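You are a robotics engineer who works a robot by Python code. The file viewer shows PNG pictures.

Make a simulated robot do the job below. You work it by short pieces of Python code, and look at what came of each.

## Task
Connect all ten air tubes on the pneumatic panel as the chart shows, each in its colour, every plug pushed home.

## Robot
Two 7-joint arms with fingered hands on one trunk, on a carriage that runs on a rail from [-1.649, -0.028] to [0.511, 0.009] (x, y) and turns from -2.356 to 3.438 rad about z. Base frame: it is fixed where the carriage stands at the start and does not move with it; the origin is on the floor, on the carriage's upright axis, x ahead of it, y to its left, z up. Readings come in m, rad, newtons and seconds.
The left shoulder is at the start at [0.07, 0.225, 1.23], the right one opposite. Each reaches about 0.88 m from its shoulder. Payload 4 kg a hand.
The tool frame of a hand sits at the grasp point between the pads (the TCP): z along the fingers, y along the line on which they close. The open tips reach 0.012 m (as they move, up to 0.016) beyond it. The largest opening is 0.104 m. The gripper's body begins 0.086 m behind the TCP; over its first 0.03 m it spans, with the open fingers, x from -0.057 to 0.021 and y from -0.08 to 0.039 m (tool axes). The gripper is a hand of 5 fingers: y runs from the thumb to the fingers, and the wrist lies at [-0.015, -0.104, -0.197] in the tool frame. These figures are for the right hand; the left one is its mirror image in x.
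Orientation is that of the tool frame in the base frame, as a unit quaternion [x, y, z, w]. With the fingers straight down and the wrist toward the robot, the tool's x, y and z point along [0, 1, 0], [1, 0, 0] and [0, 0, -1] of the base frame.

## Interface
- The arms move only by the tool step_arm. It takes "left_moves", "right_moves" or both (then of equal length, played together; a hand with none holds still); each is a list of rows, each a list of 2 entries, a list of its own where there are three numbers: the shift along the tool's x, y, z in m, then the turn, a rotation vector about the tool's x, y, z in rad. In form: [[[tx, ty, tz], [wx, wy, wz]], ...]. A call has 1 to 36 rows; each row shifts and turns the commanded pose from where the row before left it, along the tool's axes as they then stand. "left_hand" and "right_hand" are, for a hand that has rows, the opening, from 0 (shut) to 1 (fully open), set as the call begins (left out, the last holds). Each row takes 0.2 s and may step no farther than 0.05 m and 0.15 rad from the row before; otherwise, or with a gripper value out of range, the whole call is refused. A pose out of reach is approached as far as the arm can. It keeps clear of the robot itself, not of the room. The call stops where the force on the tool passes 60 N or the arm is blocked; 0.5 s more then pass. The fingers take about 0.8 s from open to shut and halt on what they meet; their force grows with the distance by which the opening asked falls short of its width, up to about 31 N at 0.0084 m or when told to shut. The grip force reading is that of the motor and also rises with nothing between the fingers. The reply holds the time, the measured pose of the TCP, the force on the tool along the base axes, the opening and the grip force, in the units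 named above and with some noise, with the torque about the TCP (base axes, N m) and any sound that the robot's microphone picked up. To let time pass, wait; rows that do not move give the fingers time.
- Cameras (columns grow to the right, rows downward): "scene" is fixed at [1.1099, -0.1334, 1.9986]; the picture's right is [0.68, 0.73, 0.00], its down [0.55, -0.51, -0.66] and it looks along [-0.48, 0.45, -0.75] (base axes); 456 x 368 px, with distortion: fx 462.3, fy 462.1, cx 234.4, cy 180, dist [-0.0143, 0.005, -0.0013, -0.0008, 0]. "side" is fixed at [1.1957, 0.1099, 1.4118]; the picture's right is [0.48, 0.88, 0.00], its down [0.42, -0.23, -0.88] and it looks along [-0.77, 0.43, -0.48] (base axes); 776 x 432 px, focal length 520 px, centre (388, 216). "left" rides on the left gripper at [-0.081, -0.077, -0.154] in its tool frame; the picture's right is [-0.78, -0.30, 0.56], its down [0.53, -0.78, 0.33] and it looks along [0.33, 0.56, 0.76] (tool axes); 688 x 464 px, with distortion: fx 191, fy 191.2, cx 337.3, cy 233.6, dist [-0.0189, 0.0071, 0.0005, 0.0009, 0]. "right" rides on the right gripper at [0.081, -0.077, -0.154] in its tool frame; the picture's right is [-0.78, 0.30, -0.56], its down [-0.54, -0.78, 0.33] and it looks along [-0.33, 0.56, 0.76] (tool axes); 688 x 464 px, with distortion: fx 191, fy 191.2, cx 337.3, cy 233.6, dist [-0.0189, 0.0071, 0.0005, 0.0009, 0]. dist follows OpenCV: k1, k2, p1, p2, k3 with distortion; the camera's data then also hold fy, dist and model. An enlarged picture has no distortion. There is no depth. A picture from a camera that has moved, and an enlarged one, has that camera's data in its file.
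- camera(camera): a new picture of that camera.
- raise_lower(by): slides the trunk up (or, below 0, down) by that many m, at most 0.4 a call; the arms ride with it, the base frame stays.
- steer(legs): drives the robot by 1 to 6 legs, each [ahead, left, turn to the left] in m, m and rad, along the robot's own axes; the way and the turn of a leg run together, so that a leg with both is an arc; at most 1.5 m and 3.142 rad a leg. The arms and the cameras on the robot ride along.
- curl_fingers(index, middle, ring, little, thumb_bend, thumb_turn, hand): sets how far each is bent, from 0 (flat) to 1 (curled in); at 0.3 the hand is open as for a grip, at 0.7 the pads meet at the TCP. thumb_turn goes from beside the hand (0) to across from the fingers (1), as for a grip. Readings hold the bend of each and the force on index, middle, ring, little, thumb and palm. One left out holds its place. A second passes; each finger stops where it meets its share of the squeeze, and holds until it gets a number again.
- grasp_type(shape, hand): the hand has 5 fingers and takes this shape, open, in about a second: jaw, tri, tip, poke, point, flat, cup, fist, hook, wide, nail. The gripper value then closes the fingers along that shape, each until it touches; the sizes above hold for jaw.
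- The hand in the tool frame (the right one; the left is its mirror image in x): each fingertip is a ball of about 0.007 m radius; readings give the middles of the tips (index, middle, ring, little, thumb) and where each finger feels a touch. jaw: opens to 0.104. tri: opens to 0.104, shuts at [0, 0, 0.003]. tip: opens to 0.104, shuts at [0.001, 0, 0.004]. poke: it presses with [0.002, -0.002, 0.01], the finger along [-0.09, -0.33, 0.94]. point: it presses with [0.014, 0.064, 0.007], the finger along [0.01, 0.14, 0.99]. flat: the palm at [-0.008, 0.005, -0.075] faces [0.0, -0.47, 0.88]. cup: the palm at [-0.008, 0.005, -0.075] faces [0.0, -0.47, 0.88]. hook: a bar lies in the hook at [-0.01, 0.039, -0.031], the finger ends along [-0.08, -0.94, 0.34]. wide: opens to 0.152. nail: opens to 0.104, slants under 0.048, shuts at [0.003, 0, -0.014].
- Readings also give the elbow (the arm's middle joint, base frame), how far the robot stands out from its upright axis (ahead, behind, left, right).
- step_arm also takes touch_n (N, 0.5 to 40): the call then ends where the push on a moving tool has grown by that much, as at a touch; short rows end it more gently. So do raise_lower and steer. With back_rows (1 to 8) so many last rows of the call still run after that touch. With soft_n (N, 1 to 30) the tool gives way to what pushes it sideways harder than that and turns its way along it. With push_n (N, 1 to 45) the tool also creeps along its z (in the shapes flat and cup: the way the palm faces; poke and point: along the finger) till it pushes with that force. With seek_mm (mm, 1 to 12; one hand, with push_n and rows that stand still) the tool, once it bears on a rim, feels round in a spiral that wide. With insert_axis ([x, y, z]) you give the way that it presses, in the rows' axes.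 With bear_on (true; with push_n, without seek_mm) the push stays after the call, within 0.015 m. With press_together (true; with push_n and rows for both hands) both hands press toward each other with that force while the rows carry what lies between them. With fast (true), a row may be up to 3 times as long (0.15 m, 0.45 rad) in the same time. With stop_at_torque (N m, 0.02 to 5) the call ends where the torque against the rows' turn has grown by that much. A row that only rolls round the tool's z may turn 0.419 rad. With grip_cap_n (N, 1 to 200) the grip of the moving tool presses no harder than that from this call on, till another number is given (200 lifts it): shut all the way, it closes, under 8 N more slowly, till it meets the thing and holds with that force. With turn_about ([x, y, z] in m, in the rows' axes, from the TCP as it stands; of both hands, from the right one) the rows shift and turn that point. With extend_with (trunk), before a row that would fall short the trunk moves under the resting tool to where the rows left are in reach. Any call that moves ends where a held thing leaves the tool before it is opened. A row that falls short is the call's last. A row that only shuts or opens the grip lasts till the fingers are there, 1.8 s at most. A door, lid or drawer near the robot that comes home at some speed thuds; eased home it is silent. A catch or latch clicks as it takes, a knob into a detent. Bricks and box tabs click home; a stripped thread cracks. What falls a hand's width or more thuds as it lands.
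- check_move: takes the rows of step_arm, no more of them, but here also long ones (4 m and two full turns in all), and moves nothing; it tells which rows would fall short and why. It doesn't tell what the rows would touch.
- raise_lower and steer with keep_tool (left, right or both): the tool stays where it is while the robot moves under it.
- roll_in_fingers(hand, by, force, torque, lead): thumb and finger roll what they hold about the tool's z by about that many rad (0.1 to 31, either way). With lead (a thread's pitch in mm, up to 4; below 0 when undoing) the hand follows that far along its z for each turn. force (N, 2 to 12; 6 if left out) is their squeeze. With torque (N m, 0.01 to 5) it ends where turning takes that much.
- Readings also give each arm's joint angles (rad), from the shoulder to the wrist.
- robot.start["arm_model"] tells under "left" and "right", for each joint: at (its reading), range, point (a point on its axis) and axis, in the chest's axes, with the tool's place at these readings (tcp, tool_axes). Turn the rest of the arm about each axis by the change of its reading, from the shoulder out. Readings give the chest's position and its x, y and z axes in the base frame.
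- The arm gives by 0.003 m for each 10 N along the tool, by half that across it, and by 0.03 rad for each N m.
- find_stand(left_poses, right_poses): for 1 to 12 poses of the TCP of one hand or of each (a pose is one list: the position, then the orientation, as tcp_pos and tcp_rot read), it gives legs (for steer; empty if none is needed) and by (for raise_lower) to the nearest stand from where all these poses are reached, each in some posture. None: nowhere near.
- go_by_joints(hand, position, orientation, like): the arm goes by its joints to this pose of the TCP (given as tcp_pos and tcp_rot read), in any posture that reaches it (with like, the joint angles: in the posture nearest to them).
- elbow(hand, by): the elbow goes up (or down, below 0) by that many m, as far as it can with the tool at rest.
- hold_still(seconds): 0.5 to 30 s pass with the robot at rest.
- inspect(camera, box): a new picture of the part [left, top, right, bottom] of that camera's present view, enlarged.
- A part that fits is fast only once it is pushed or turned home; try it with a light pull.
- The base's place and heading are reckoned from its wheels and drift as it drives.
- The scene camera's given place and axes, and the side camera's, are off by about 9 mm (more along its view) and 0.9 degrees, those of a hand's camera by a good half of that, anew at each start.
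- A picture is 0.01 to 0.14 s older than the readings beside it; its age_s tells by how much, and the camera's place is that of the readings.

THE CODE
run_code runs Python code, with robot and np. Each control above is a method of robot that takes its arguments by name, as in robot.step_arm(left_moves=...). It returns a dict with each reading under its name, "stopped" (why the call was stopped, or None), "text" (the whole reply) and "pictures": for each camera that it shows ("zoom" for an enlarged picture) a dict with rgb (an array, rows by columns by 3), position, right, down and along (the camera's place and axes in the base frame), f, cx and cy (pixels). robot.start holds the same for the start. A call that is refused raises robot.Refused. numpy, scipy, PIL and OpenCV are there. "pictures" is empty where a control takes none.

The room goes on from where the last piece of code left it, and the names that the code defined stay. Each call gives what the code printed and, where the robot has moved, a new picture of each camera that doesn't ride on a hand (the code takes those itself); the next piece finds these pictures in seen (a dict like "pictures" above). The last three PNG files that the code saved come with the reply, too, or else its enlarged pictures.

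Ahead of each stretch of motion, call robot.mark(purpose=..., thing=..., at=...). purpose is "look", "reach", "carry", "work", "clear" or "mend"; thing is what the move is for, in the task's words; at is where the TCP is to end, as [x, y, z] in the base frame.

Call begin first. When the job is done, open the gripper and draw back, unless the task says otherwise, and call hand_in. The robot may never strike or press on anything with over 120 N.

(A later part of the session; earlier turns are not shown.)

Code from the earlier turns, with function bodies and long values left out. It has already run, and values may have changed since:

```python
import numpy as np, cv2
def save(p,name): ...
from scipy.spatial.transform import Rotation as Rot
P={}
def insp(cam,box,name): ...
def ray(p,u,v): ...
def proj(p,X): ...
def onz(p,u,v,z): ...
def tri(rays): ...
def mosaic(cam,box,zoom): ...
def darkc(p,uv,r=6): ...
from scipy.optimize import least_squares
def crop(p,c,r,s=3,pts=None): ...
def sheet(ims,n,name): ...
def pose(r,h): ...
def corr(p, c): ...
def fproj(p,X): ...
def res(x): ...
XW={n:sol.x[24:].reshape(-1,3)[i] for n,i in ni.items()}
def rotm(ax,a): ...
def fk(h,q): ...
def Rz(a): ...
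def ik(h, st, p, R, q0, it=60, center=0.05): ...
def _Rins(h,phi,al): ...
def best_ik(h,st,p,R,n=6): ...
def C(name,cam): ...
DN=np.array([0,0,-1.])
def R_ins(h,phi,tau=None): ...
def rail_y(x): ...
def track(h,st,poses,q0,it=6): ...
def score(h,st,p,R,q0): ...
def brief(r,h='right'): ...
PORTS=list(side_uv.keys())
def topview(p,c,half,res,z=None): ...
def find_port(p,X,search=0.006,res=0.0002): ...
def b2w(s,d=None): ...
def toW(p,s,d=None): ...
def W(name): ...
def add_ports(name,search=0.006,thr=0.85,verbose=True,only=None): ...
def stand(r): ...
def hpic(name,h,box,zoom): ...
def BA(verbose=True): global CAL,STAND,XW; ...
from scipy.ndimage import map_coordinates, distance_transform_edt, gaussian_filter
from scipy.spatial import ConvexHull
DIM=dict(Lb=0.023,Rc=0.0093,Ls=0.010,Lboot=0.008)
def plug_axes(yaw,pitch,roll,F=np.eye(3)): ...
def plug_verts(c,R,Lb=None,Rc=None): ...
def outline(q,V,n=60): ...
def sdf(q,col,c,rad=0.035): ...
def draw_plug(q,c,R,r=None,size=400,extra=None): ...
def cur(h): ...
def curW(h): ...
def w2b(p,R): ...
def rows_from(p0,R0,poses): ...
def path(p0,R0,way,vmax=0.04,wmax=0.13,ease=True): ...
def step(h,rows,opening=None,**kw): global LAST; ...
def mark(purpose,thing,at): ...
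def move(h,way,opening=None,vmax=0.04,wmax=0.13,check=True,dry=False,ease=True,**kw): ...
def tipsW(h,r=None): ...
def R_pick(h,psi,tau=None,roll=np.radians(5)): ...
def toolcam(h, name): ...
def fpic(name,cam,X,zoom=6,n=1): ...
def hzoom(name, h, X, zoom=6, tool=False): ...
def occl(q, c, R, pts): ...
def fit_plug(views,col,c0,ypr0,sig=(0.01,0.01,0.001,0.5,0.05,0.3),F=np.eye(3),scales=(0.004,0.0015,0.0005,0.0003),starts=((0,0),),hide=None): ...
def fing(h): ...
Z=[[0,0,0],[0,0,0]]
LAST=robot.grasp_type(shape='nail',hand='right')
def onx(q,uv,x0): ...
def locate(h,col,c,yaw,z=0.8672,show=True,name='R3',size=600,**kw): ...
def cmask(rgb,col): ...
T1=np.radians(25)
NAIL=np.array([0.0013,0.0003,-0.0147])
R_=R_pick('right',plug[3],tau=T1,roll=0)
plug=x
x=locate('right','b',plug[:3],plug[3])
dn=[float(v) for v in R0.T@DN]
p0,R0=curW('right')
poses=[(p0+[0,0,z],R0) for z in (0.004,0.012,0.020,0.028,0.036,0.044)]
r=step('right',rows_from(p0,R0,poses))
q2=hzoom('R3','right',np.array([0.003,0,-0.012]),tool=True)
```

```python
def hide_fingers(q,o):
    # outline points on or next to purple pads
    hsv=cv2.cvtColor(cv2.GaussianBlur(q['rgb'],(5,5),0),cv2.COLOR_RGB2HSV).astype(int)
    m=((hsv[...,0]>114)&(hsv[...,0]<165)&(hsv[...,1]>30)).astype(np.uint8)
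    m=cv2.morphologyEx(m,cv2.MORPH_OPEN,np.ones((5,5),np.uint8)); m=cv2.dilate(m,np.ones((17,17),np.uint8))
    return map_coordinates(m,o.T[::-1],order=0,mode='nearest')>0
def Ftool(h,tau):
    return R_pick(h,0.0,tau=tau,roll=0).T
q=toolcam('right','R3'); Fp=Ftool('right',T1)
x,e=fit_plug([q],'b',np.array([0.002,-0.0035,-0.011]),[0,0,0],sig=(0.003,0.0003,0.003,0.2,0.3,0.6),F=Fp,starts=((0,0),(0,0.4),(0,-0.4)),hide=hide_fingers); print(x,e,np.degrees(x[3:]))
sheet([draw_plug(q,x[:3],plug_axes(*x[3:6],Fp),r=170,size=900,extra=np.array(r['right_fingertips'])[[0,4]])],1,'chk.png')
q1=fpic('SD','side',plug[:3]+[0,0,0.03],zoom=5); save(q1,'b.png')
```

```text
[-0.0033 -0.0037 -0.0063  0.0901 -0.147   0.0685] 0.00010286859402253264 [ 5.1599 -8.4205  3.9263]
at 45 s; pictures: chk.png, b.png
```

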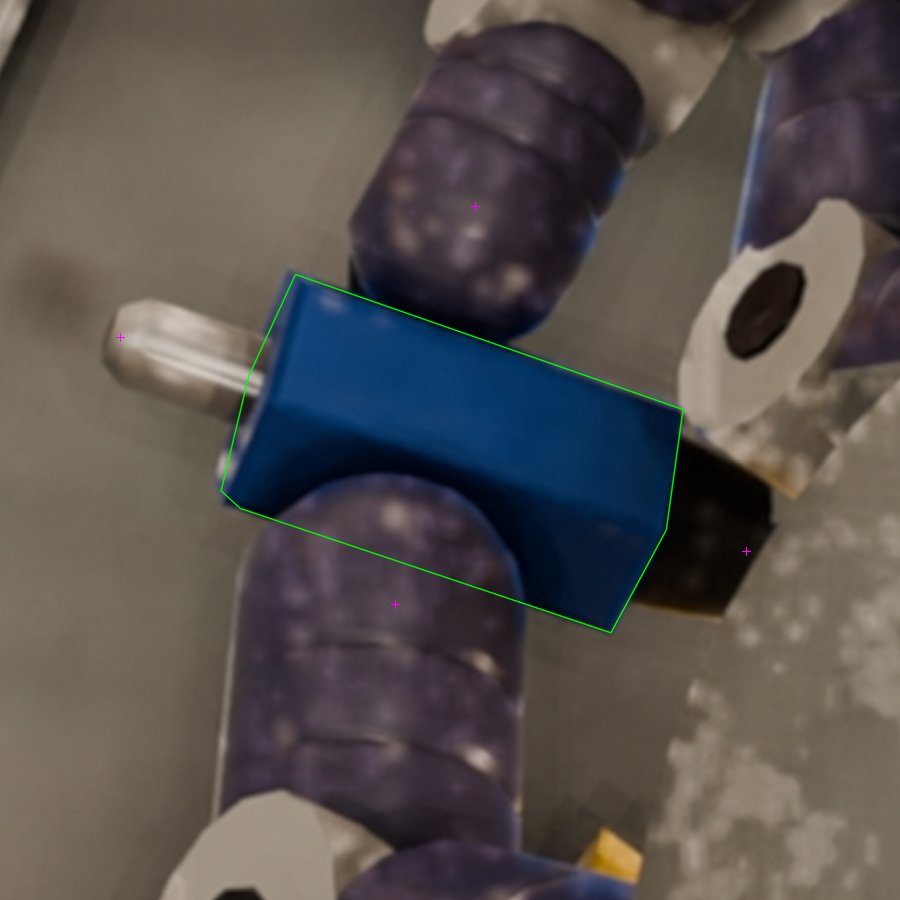

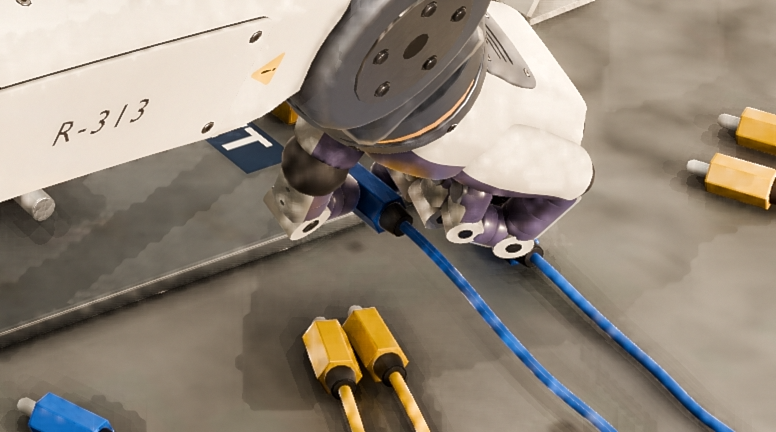

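```python
xin=x.copy()
def inhand(h,col,x0,Fp,show=True,ysig=0.0003,starts=((0,0),(0,0.4),(0,-0.4)),name='IH'):
    hzoom(name,h,x0[:3],tool=True); q=toolcam(h,name)
    x,e=fit_plug([q],col,x0[:3],x0[3:],sig=(0.003,ysig,0.003,0.2,0.3,0.6),F=Fp,starts=starts,hide=hide_fingers); print('in hand',x[:3],np.degrees(x[3:]).round(1),round(e,5))
    im=draw_plug(q,x[:3],plug_axes(*x[3:6],Fp),r=170,size=700,extra=np.array(LAST[h+'_fingertips'])[[0,4]])
    if show: sheet([im],1,'chk.png')
    return x
LAST=robot.hold_still(seconds=2); brief(LAST); fing('right')
x=inhand('right','b',xin,Fp)
```

```text
t 46.9 stopped None | pos [0.5843, 0.6152, 0.8964] F [0.4, -0.2, 0.5] T [-0.03, 0.01, -0.01] open 0.0078 grip 2.9
   q [0.112, 0.838, -0.23, 1.422, 1.18, -0.7, 0.185] elbow [0.7373, 0.2008, 1.1302] chest [0.2902, 0.0062, 1.3597] base [0.286, 0.0064, 1.753]
    ['right_touch: [[0.0013, 0.0028, -0.0099], -, -, -, [0.0047, -0.0108, -0.0091]]']
   tips [0.0042, 0.0077, -0.0135] [0.002, -0.0179, -0.0149] ff [3.6, 0.1, 0.1, 0.0, 3.5, 0.0] tipsW [[0.5852, 0.6256, 0.9104], [0.5881, 0.6, 0.9108]]
in hand [-0.0035 -0.0037 -0.0061] [  6.1 -10.5   3.7] 7e-05
at 47 s; pictures: scene, side, chk.png
```

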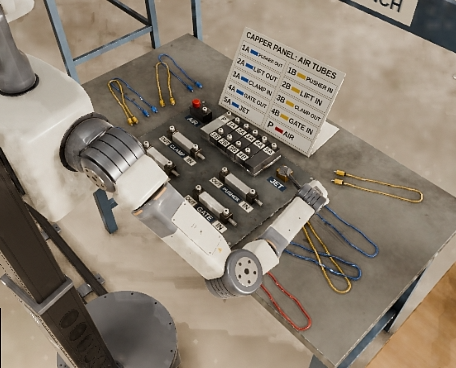

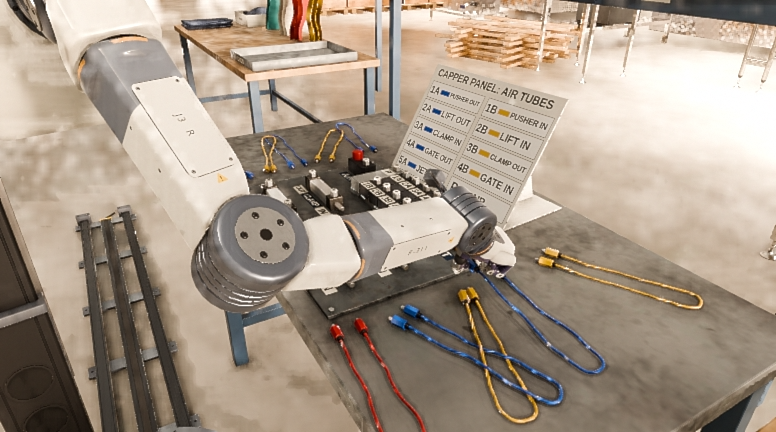

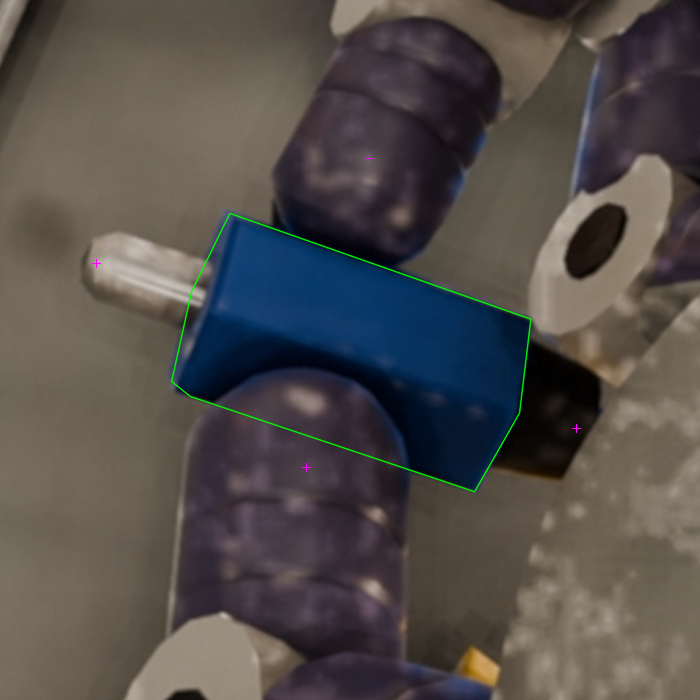

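```python
q=toolcam('right','IH'); o=q['position']; d=(x[:3]-o)/np.linalg.norm(x[:3]-o)
for s in (-0.012,-0.009,-0.006,-0.003,0,0.003):
    c=x[:3]+d*s
    xx,e=fit_plug([q],'b',c,x[3:],sig=(0.003,0.00001,0.003,0.2,0.3,0.6),F=Fp,hide=hide_fingers,scales=(0.001,0.0003)); print(s,xx[:3],np.degrees(xx[3:]).round(1),round(e,5))
q1=fpic('SD','side',plug[:3]+[0,0,0.04]); q0=fpic('SC','scene',plug[:3]+[0,0,0.04])
p,R=curW('right'); Rp=R@plug_axes(*x[3:],Fp)
sheet([draw_plug(qq,p+R@x[:3],Rp,size=700,r=110,extra=tipsW('right')) for qq in (q1,q0)],2,'chk.png')
```

```text
-0.012 [ 0.0015 -0.0085 -0.0148] [0.5 0.3 4.3] 0.0002
-0.009 [ 0.0003 -0.0073 -0.0127] [ 1.5 -1.5  4.2] 0.00016
-0.006 [-0.0009 -0.0061 -0.0105] [ 2.6 -4.2  4.1] 0.00012
-0.003 [-0.0022 -0.0049 -0.0084] [ 4.  -7.2  4. ] 8e-05
0 [-0.0035 -0.0037 -0.0061] [  6.1 -10.6   3.7] 7e-05
0.003 [-0.0049 -0.0025 -0.0039] [  7.8 -13.2   3.1] 0.00013
at 47 s; pictures: chk.png
```

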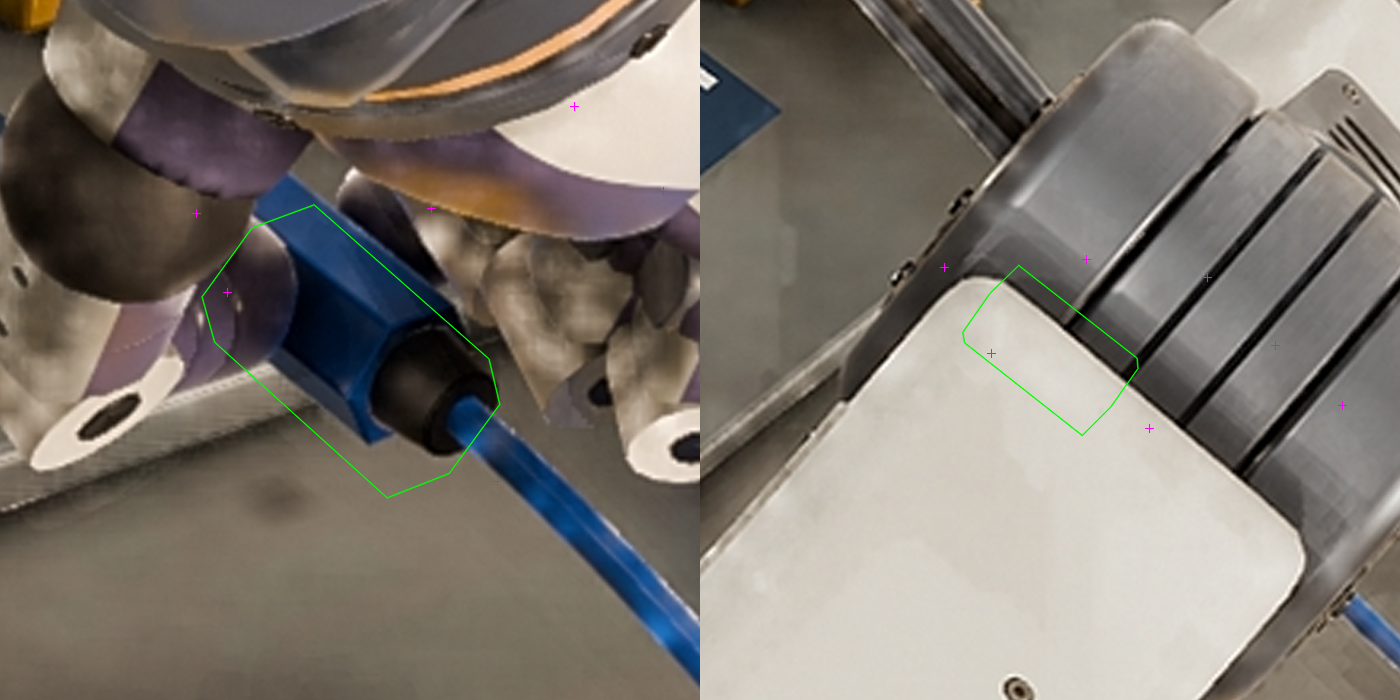

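```python
def totool(q,h):
    p,R=curW(h); q=dict(q); q['position']=R.T@(q['position']-p)
    for k in('right','down','along'): q[k]=R.T@q[k]
    return q
xin,e=fit_plug([toolcam('right','IH'),totool(W('SD'),'right')],'b',np.array([-0.001,-0.0058,-0.0105]),np.radians([2.6,-4.2,4]),sig=(0.003,0.003,0.003,0.2,0.3,0.6),F=Fp,hide=hide_fingers,scales=(0.001,0.0003)); print(xin[:3],np.degrees(xin[3:]),e)
def held(x,Fp):
    a=plug_axes(*x[3:6],Fp)[:,0]; return x[:3]+a*(DIM['Lb']/2+DIM['Ls']),a
def ins_pose(tip_t,a_t,target,phi):
    # tool pose that puts the stem tip at target with the plug pointing down and the fingers along phi
    b_t=np.array([0,0,1.])-a_t*a_t[2]; b_t/=np.linalg.norm(b_t); b=np.array([np.cos(phi),np.sin(phi),0])
    R=np.stack([DN,b,np.cross(DN,b)],1)@np.stack([a_t,b_t,np.cross(a_t,b_t)],1).T
    return target-R@tip_t,R
tip_t,a_t=held(xin,Fp); print(tip_t,a_t,np.degrees(np.arccos(a_t[2])))
CAMB=np.array([0.085,-0.083,-0.163])
for ph in (80,95,110):
    p_,R_=ins_pose(tip_t,a_t,XW['JET']+[0,0,-0.0096],np.radians(ph)); print(ph,'cam',p_+R_@CAMB,'wrist',p_+R_@[-0.015,-0.104,-0.197])
    p_,R_=ins_pose(tip_t,a_t,XW['JET']+[0,0,0.02],np.radians(ph))
    p0,R0=curW('right'); Rm=R0@Rot.from_rotvec(0.35*Rot.from_matrix(R0.T@R_).as_rotvec()).as_matrix()
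    ps,_=path(p0,R0,[(p0*0.65+p_*0.35+[0,0,0.06],Rm),(p_,R_)])
    o=track('right',stand(LAST),ps,LAST['right_joint angles']); print('   ',len(ps),max(t[1] for t in o),min(t[2] for t in o),o[-1][0].round(2),o[-1][3][3], 'min cam z',min((p+R@CAMB)[2] for p,R in ps))
```

```text
[ 0.0005 -0.0075 -0.0132] [ -4.3756  -2.3817 -10.6028] 0.00047101980824540933
[ 0.0204 -0.0059 -0.005 ] [0.9204 0.0762 0.3834] 67.45812053618974
80 cam [0.5206 0.4881 0.9104] wrist [0.5344 0.4932 1.017 ]
    18 3.910444721330072e-16 0.7648578085928106 [ 0.3   0.81 -0.72  1.58  0.01 -0.2  -0.53] [0.7168 0.2429 1.1311] min cam z 0.9399521885336677
95 cam [0.5654 0.5076 0.9104] wrist [0.5774 0.5161 1.017 ]
    20 1.11051631284385e-15 0.8114913232126104 [ 0.67  0.99 -1.26  1.48  0.6   0.15 -0.91] [0.745  0.2925 1.2046] min cam z 0.9399521885336677
110 cam [0.6036 0.538  0.9104] wrist [0.613  0.5494 1.017 ]
    21 9.512934883353216e-15 0.26195662550015353 [ 0.24  0.56 -0.16  1.31  1.74 -0.9  -2.74] [0.6581 0.2339 1.083 ] min cam z 0.9399521885336677
at 47 s; pictures: none, as the robot has not moved
```

```python
xin=np.r_[-0.001,-0.0058,-0.0102,np.radians([2.6,-4.2,4])]
tip_t,a_t=held(xin,Fp); PHI=np.radians(85)
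p_,R_=ins_pose(tip_t,a_t,XW['JET']+[0,0,0.02],PHI)
p0,R0=curW('right'); Rm=R0@Rot.from_rotvec(0.4*Rot.from_matrix(R0.T@R_).as_rotvec()).as_matrix()
mark('carry','blue tube, plug to JET',p_)
r=move('right',[(p0*0.65+p_*0.35+[0,0,0.06],Rm),(p_,R_)]); fing('right')
x=inhand('right','b',xin,Fp,ysig=0.00002,show=False)
q2=hzoom('R3','right',XW['JET']+[0,0,0.02]); q1=fpic('SD','side',XW['JET']+[0,0,0.02]); q0=fpic('SC','scene',XW['JET']+[0,0,0.02])
p,R=curW('right'); Rp=R@plug_axes(*x[3:],Fp)
sheet([draw_plug(qq,p+R@x[:3],Rp,size=560,r=rr,extra=[XW['JET']]) for qq,rr in ((q2,300),(q1,170),(q0,120))],3,'chk.png')
```

```text
t 50.8 stopped None | pos [0.465, 0.6742, 0.9499] F [0.1, 0.4, 0.2] T [0.0, 0.05, 0.0] open 0.0083 grip 3.3
   q [0.213, 0.782, -0.613, 1.545, 0.037, -0.016, -0.564] elbow [0.7151, 0.221, 1.1173] chest [0.2902, 0.0062, 1.3597] base [0.286, 0.0064, 1.753]
    ['right_touch: [[0.0038, 0.0022, -0.0086], -, -, -, [0.0014, -0.0108, -0.01]]', "right joints allow a turn about the tool's z of: [1.92, -4.014]"]
   tips [0.0042, 0.0077, -0.0135] [0.0038, -0.0169, -0.0149] ff [3.1, 0.0, 0.1, 0.1, 3.1, 0.0] tipsW [[0.4548, 0.6633, 0.951], [0.4792, 0.6596, 0.9508]]
in hand [-0.0025 -0.0058 -0.0057] [-13.1  -5.4   4.1] 0.00035
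at 52 s; pictures: scene, side, chk.png
```

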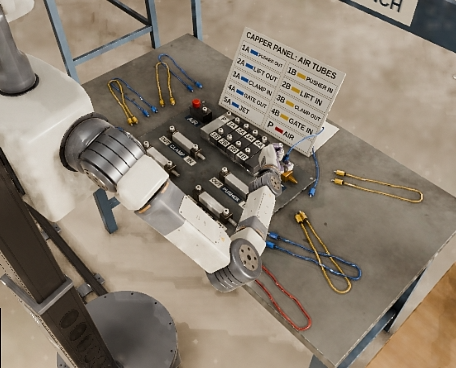

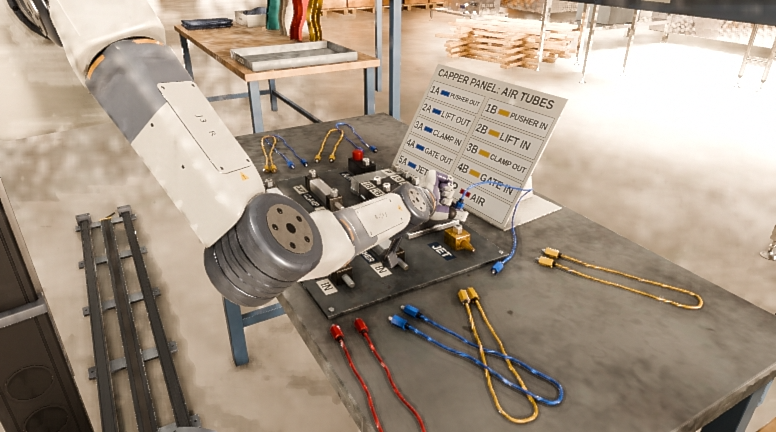

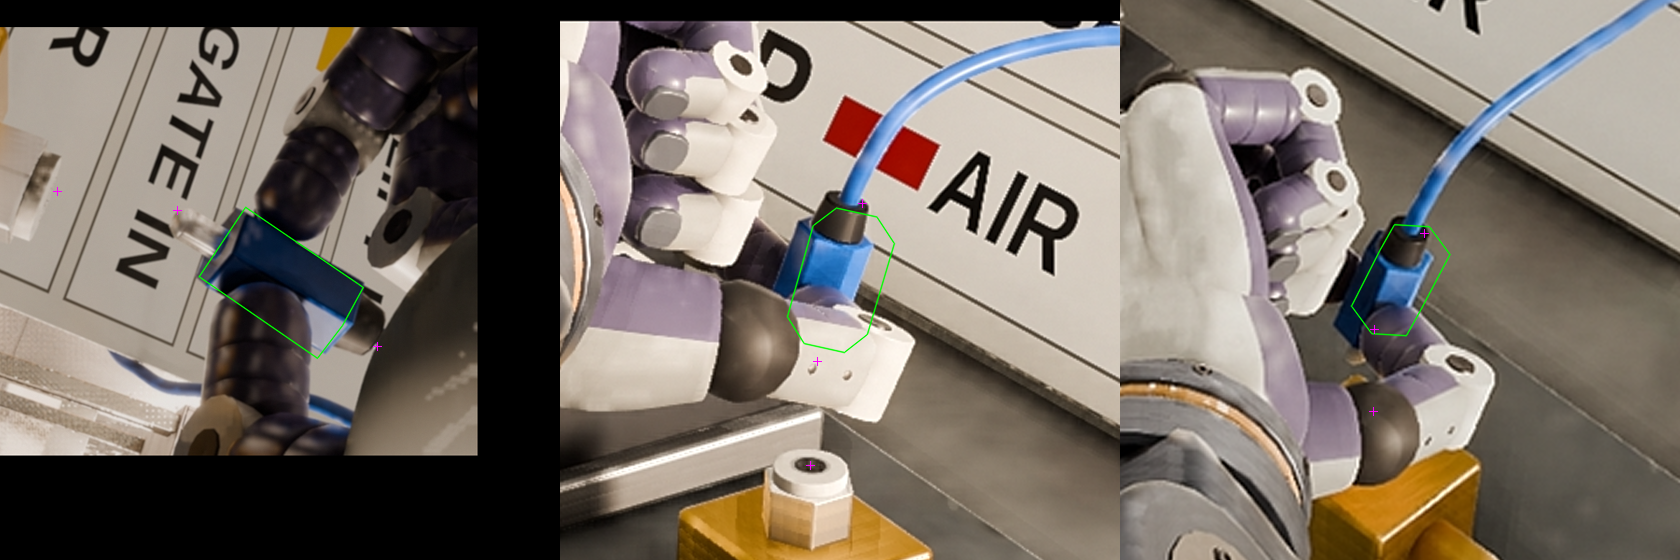

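```python
P['t1']=mosaic('side',[410,160,560,290],6); save(P['t1'],'a.png')
P['t2']=mosaic('scene',[240,110,350,220],6); save(P['t2'],'b.png')
save(robot.camera(camera='right')['pictures']['right'],'c.png')
```

```text
at 52 s; pictures: a.png, b.png, c.png
```

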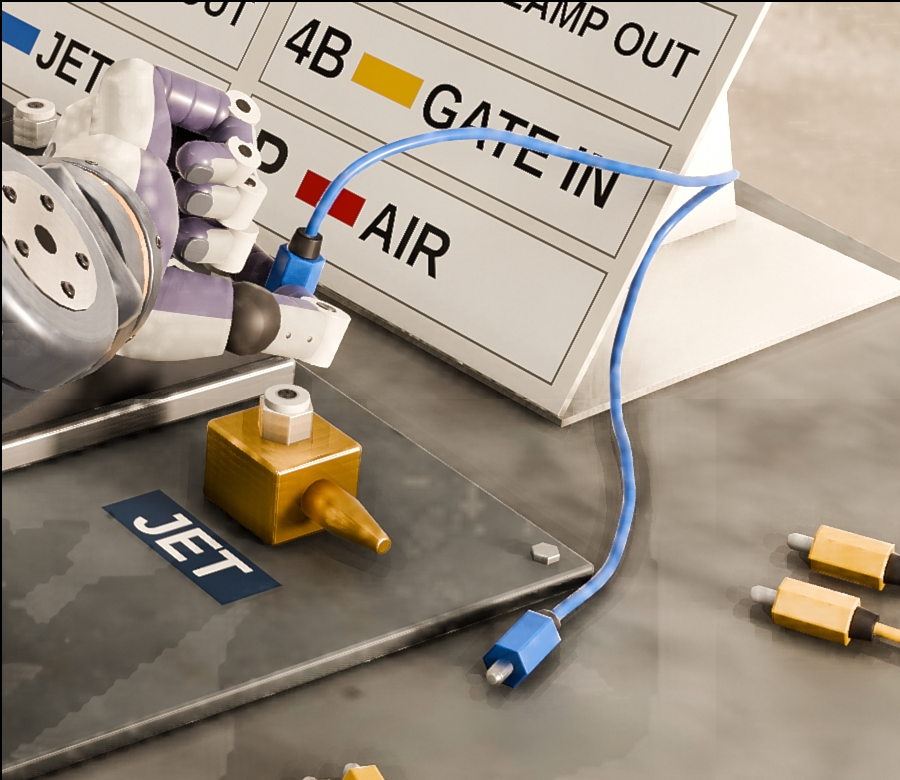

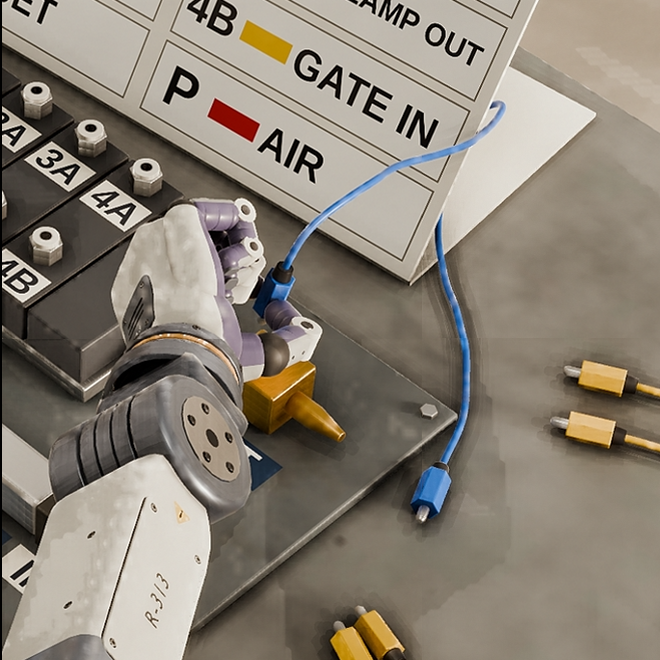

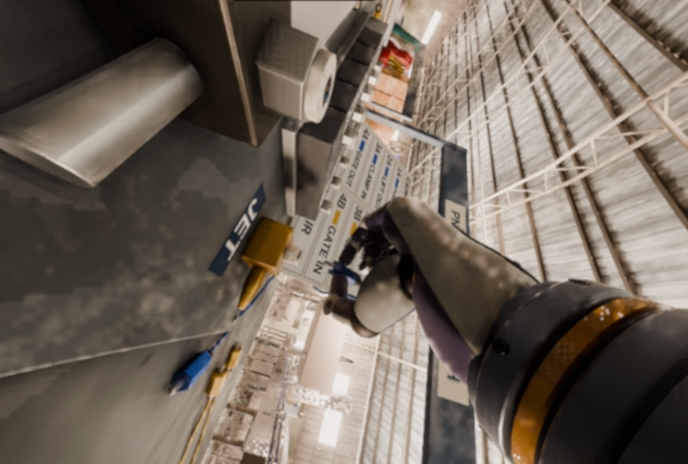

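```python
def hide_any(q,o):
    return hide_fingers(q,o)
c0=p+R@x[:3]+[-0.002,-0.004,0]
Fv=np.stack([DN,[1,0,0],np.cross(DN,[1,0,0])],1)   # plug frame pointing down
Rp=R@plug_axes(*x[3:],Fp); ypr=Rot.from_matrix(Fv.T@Rp).as_euler('ZYX'); print(c0,ypr)
xw,e=fit_plug([q2,q1,q0],'b',c0,ypr,sig=(0.005,0.005,0.005,0.3,0.3,0.6),F=Fv,hide=hide_any,scales=(0.002,0.001,0.0004),starts=((0,0),(0,0.4),(0,-0.4))); print(xw,e)
Rw=plug_axes(*xw[3:],Fv); print('axis',Rw[:,0],'tip',xw[:3]+Rw[:,0]*0.0216,'port',XW['JET'],'tool',R.T@(xw[:3]-p),R.T@Rw[:,0])
sheet([draw_plug(qq,xw[:3],Rw,size=640,r=rr,extra=[XW['JET']]) for qq,rr in ((q2,200),(q1,90),(q0,60))],3,'chk.png')
```

```text
[0.4674 0.6675 0.954 ] [-0.2728  0.0116  0.1557]
[ 0.4705  0.6657  0.9579 -0.378   0.2416  0.1325] 0.0006664619921744674
axis [-0.3584  0.2393 -0.9024] tip [0.4627 0.6708 0.9384] port [0.4688 0.668  0.913 ] tool [-0.0043 -0.0073 -0.0124] [0.7911 0.34   0.5085]
at 52 s; pictures: chk.png
```

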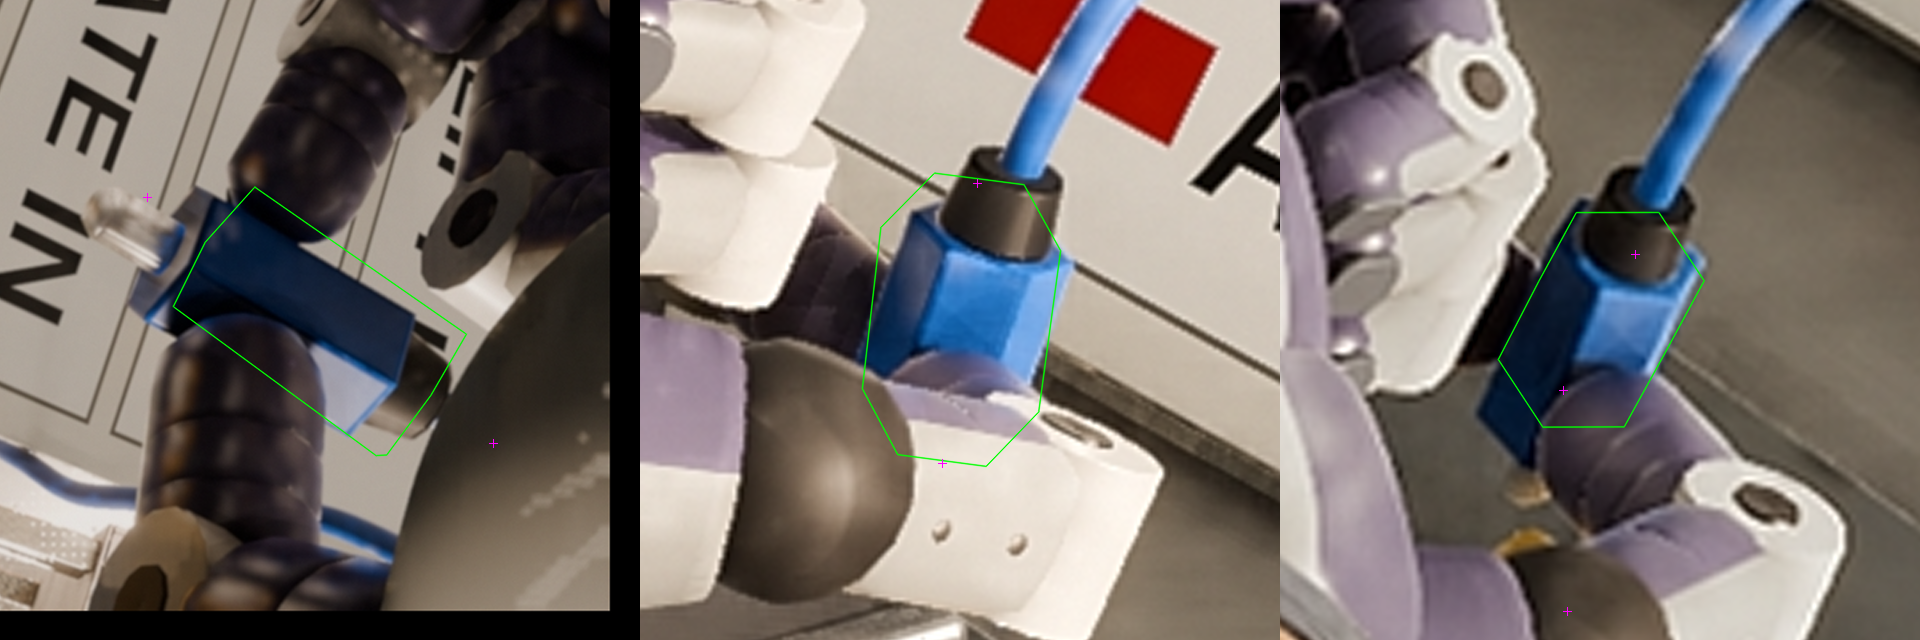

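```python
def undisp(q,c,r,size,uv):
    u,v=fproj(q,c)[0]; return (np.array(uv,float)-size/2)/(size/(2*r))+[u,v]
def fit_pts(obs,x0,F,sig=(0.01,0.01,0.01,0.5,0.5,1.0),free_dims=False):
    # obs: (camera, kind, uv); kinds: tip, boot, front, rear (nearest hexagon corner)
    x0=np.array(x0,float); best=None
    def res(x):
        k=x[6] if free_dims else 1
        R=plug_axes(*x[3:6],F); V=plug_verts(x[:3],R,DIM['Lb']*k,DIM['Rc']*k); a=R[:,0]; r=[]
        for q,kind,uv in obs:
            X={'tip':x[:3]+a*k*(DIM['Lb']/2+DIM['Ls']),'boot':x[:3]-a*k*(DIM['Lb']/2+DIM['Lboot']),'front':V[:6],'rear':V[6:]}[kind]
            d=fproj(q,X)-uv; d=d[np.argmin(np.linalg.norm(d,axis=1))]
            r+=list(d*((x[:3]-q['position'])@q['along'])/q['f']/0.0003)
        return np.r_[r,(x[:6]-x0)/np.array(sig)]
    for dr in (0,0.35,-0.35):
        so=least_squares(res,np.r_[x0+[0,0,0,0,0,dr],[1.] if free_dims else []],x_scale=np.r_[[0.001]*3,[0.05]*(4 if free_dims else 3)],loss='soft_l1')
        if best is None or so.cost<best.cost: best=so
    return best.x,(best.fun[:-6].reshape(-1,2)*0.3).round(1).tolist()
obs=[]
for qq,rr,off,pts in [(q2,200,0,[('tip',(87,200)),('rear',(414,316)),('rear',(396,382)),('rear',(350,433)),('front',(197,187)),('front',(147,320)),('front',(190,265))]),
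  (q1,90,640,[('boot',(1026,170)),('rear',(912,213)),('rear',(945,254)),('rear',(1026,275)),('rear',(1074,266))]),
  (q0,60,1280,[('boot',(1657,196)),('rear',(1588,200)),('rear',(1591,291)),('rear',(1664,295)),('rear',(1703,265)),('front',(1479,412)),('front',(1523,464))])]:
    obs+=[(qq,k,undisp(qq,xw[:3],rr,640,(u-off,v))) for k,(u,v) in pts]
for sub in (obs,obs[7:]):
    x2,rr_=fit_pts(sub,np.r_[c0,ypr],Fv,free_dims=True); Rw=plug_axes(*x2[3:6],Fv)
    print(x2,rr_); print('axis',Rw[:,0],'tip',x2[:3]+Rw[:,0]*0.0216,'port',XW['JET'],'tool',R.T@(x2[:3]-p),R.T@Rw[:,0])
sheet([draw_plug(qq,x2[:3],Rw,size=640,r=rr,extra=[XW['JET']]) for qq,rr in ((q2,280),(q1,90),(q0,60))],3,'chk.png')
```

```text
[ 0.4697  0.6669  0.9535 -0.0873 -0.1864  0.2504  0.9812] [[0.4, 0.2], [0.7, -2.1], [1.0, -1.8], [1.1, -0.9], [-0.1, -0.5], [0.5, -0.5], [0.6, -1.3], [-0.4, -0.4], [0.1, 0.4], [0.1, 0.3], [0.4, 0.8], [0.8, 0.2], [-0.3, -0.2], [0.1, -0.0], [0.6, 0.3], [1.2, 1.2], [0.8, 0.1], [1.0, 0.2], [0.9, 0.4]]
axis [-0.0857 -0.1854 -0.9789] tip [0.4678 0.6629 0.9324] port [0.4688 0.668  0.913 ] tool [-0.0006 -0.0066 -0.0098] [0.9867 0.0209 0.1614]
[ 0.4693  0.6661  0.954  -0.0865 -0.2481  0.253   0.9552] [[-0.5, -0.3], [0.1, 0.0], [-0.1, -0.2], [-0.0, 0.5], [0.1, 0.3], [-0.5, -0.3], [-0.3, 0.1], [0.4, -0.3], [0.7, 0.8], [0.1, 0.2], [0.2, -0.1], [-0.0, -0.1]]
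axis [-0.0838 -0.2456 -0.9658] tip [0.4675 0.6608 0.9331] port [0.4688 0.668  0.913 ] tool [-0.0007 -0.0063 -0.0107] [0.9948 0.0133 0.1008]
at 52 s; pictures: chk.png
```

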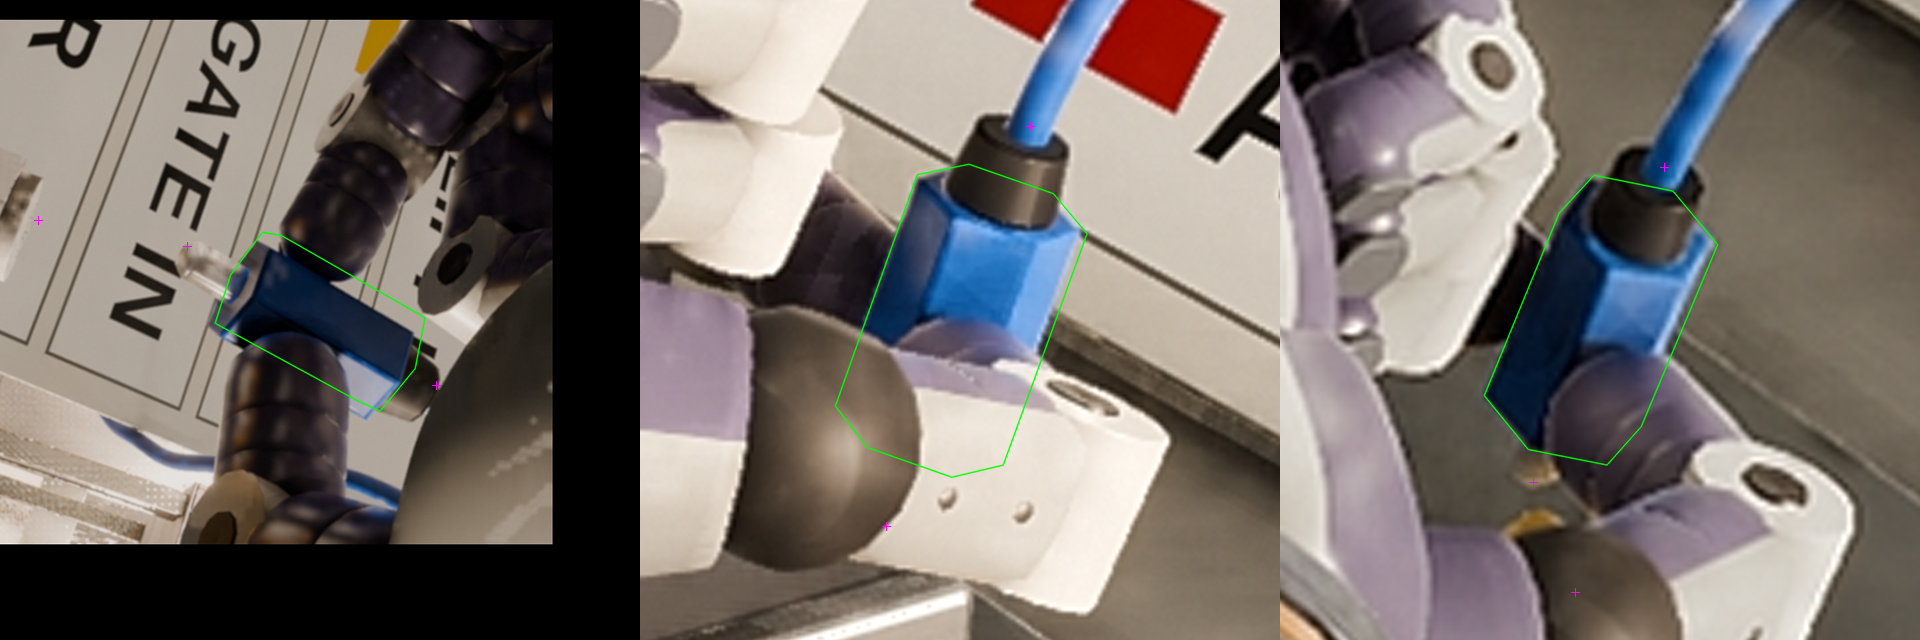

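```python
tipw=np.array([0.4676,0.6618,0.9328]); p0,R0=curW('right')
dlt=XW['JET']+[0,0,0.003]-tipw
r=move('right',[(p0+dlt,R0)],vmax=0.008); fing('right')
def look3(X,c,Rw,h='right',rs=(170,80,55),size=640):
    global V3
    qs=[hzoom('R3',h,X),fpic('SD','side',X),fpic('SC','scene',X)]
    ims=[]
    for qq,rr in zip(qs,rs):
        u,v=fproj(qq,X)[0]; s=size/(2*rr); M=np.array([[s,0,size/2-s*u],[0,s,size/2-s*v]]); im=cv2.warpAffine(qq['rgb'],M,(size,size),flags=cv2.INTER_CUBIC)
        T=lambda Y:(fproj(qq,Y)*s+M[:,2])
        if c is not None:
            uv=T(plug_verts(c,Rw)); hh=uv[ConvexHull(uv).vertices]; cv2.polylines(im,[(hh*16).astype(np.int32)],True,(0,255,0),1,cv2.LINE_AA,4)
            cv2.drawMarker(im,tuple(int(round(w)) for w in T(c+Rw[:,0]*(DIM['Lb']/2+DIM['Ls']))[0]),(255,0,255),cv2.MARKER_CROSS,11,1)
        for k in PORTS:
            if np.linalg.norm(XW[k]-X)<0.04:
                an=np.linspace(0,2*np.pi,40); ring=XW[k]+0.007*np.stack([np.cos(an),np.sin(an),0*an],1)
                cv2.polylines(im,[(T(ring)*16).astype(np.int32)],True,(255,0,0),1,cv2.LINE_AA,4); cv2.drawMarker(im,tuple(int(round(w)) for w in T(XW[k])[0]),(255,0,0),cv2.MARKER_CROSS,11,1)
        ims.append(im)
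    V3=dict(qs=qs,X=X,rs=rs,size=size); sheet(ims,3,'chk.png')
cw=x2[:3]+dlt
look3(XW['JET']+[0,0,0.012],cw,Rw)
```

```text
t 53.1 stopped None | pos [0.4672, 0.6829, 0.9331] F [-0.2, -0.1, 0.7] T [-0.02, 0.02, 0.0] open 0.0089 grip 3.3
   q [0.232, 0.749, -0.625, 1.47, 0.026, 0.031, -0.571] elbow [0.7034, 0.2263, 1.1137] chest [0.2901, 0.0063, 1.3597] base [0.286, 0.0064, 1.753]
    ['right_touch: [[0.0015, 0.0028, -0.0091], -, -, -, [0.0014, -0.0109, -0.0095]]', "right joints allow a turn about the tool's z of: [2.094, -4.014]"]
   tips [0.0042, 0.0077, -0.0135] [0.0026, -0.0175, -0.0146] ff [3.8, 0.0, 0.0, 0.0, 3.9, 0.0] tipsW [[0.457, 0.6721, 0.9343], [0.482, 0.6689, 0.9349]]
at 53 s; pictures: scene, side, chk.png
```

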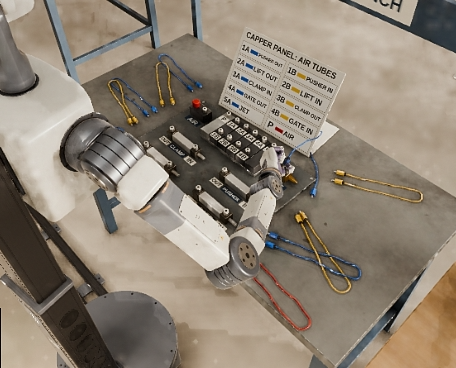

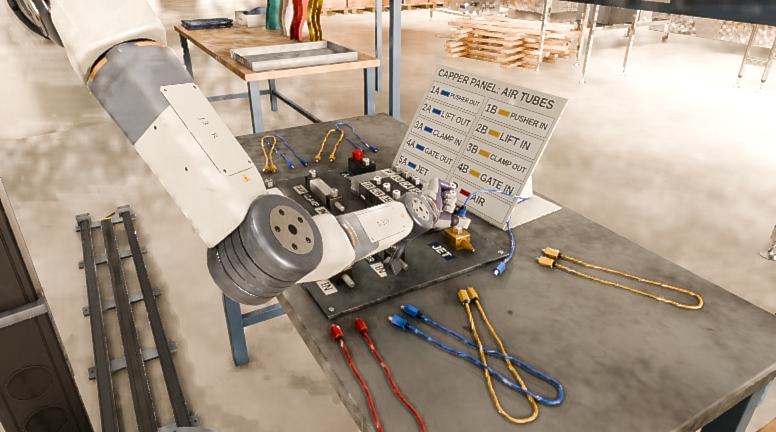

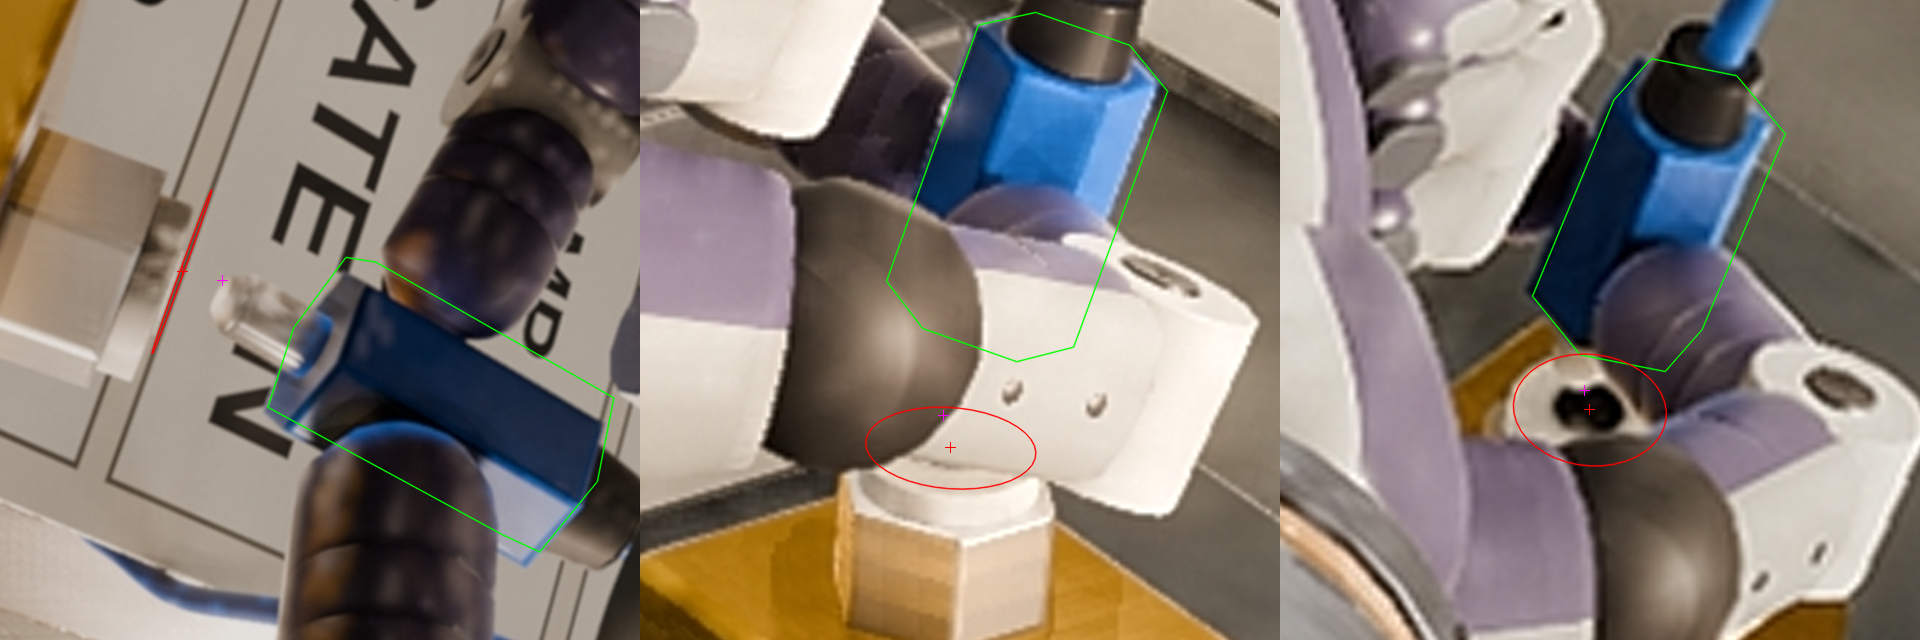

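```python
mark('work','blue tube, plug into JET',XW['JET']+[0,0,0.012])
p0,R0=curW('right')
poses=[(p0+d,R0) for d in np.array([[0.0003,0,-0.002],[0.0006,0,-0.004],[0.0006,-0.0002,-0.006],[0.0004,-0.0007,-0.008],[0.0002,-0.0015,-0.010],[0,-0.0025,-0.012],[-0.0002,-0.0035,-0.014]])]
r=step('right',rows_from(p0,R0,poses),touch_n=2.5); fing('right')
print('moved',curW('right')[0]-p0)
look3(XW['JET']+[0,0,0.008],None,None)
```

```text
t 54.7 stopped stopped in row 5 (right hand): the force on the tool changed by as much as was asked; the commanded pose now lies on the row's line, as far along as the tool got | pos [0.4678, 0.6824, 0.9276] F [0.8, 0.0, -0.5] T [0.0, -0.01, 0.01] open 0.0088 grip 3.1
   q [0.229, 0.738, -0.625, 1.45, 0.021, 0.044, -0.574] elbow [0.703, 0.224, 1.112] chest [0.2903, 0.0064, 1.3597] base [0.2861, 0.0064, 1.753]
    ['right_touch: [[0.001, 0.003, -0.0086], -, -, -, [0.0012, -0.0112, -0.0093]]', "right joints allow a turn about the tool's z of: [2.094, -4.189]", "stopped in row 5 (right hand): the force on the tool changed by as much as was asked; the commanded pose now lies on the row's line, as far along as the tool got"]
   tips [0.0042, 0.0077, -0.0135] [0.0026, -0.0175, -0.0146] ff [3.8, 0.0, 0.0, 0.0, 4.5, 0.1] tipsW [[0.4576, 0.6716, 0.9288], [0.4826, 0.6684, 0.9294]]
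moved [ 0.0006 -0.0005 -0.0055]
at 55 s; pictures: scene, side, chk.png
```

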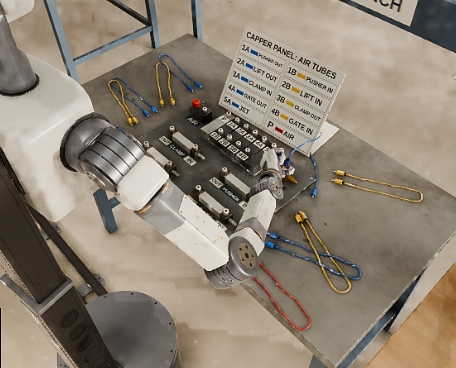

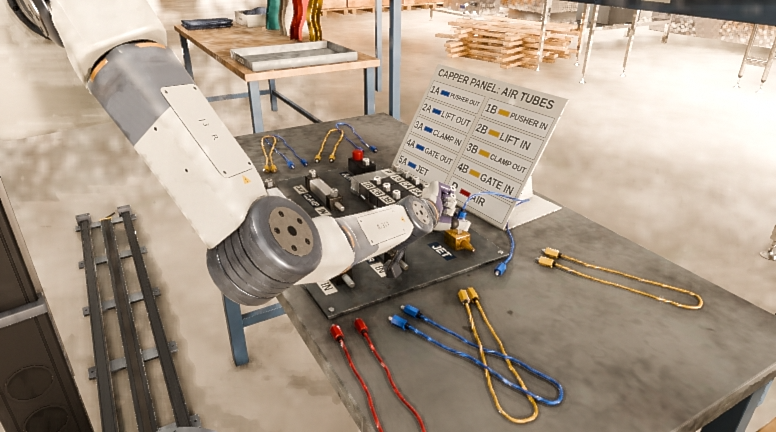

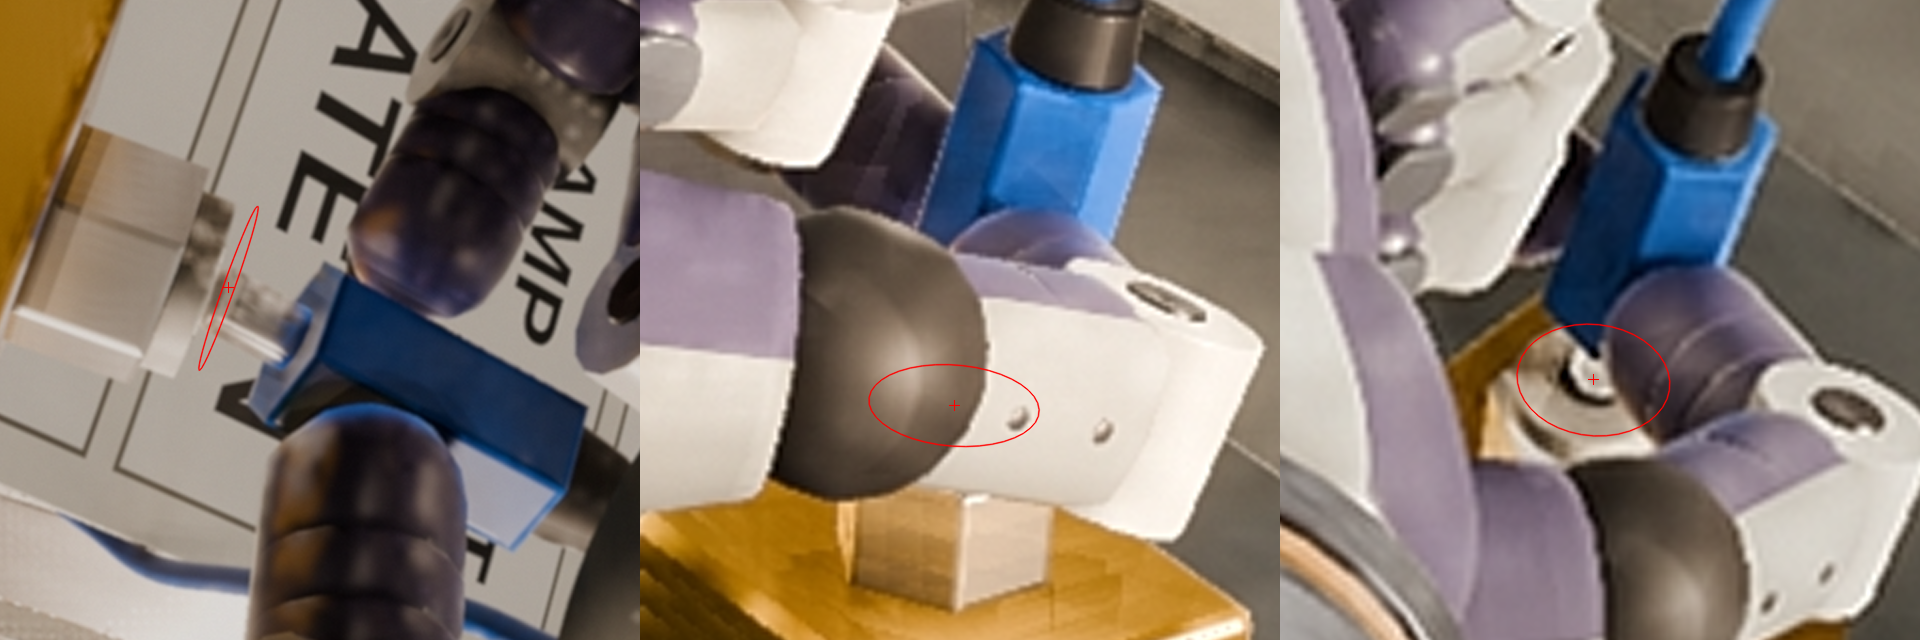

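```python
p0,R0=curW('right'); dn=[float(v) for v in R0.T@DN]
poses=[(p0+np.array([-0.0017,-0.0048,0])*s,R0) for s in (0.25,0.5,0.75,1,1,1,1)]
r=step('right',rows_from(p0,R0,poses),push_n=3,insert_axis=dn); fing('right')
print('moved',curW('right')[0]-p0)
look3(XW['JET']+[0,0,0.008],None,None)
```

```text
t 56.4 stopped None | pos [0.4652, 0.6768, 0.924] F [-0.2, 0.7, 2.6] T [-0.02, -0.02, 0.02] open 0.0078 grip 4.7
   q [0.209, 0.731, -0.609, 1.459, 0.014, 0.044, -0.583] elbow [0.7031, 0.2214, 1.109] chest [0.2901, 0.0058, 1.3597] base [0.286, 0.0064, 1.753]
    ['right_touch: [[0.0029, 0.003, -0.0077], -, -, -, [0.0036, -0.0124, -0.0075]]', "right joints allow a turn about the tool's z of: [2.094, -4.189]"]
   tips [0.0042, 0.0077, -0.0135] [0.0024, -0.017, -0.0149] ff [6.1, 0.0, 0.0, 0.0, 5.9, 0.0] tipsW [[0.455, 0.666, 0.9252], [0.4795, 0.6626, 0.9261]]
moved [-0.0026 -0.0056 -0.0036]
at 56 s; pictures: scene, side, chk.png
```

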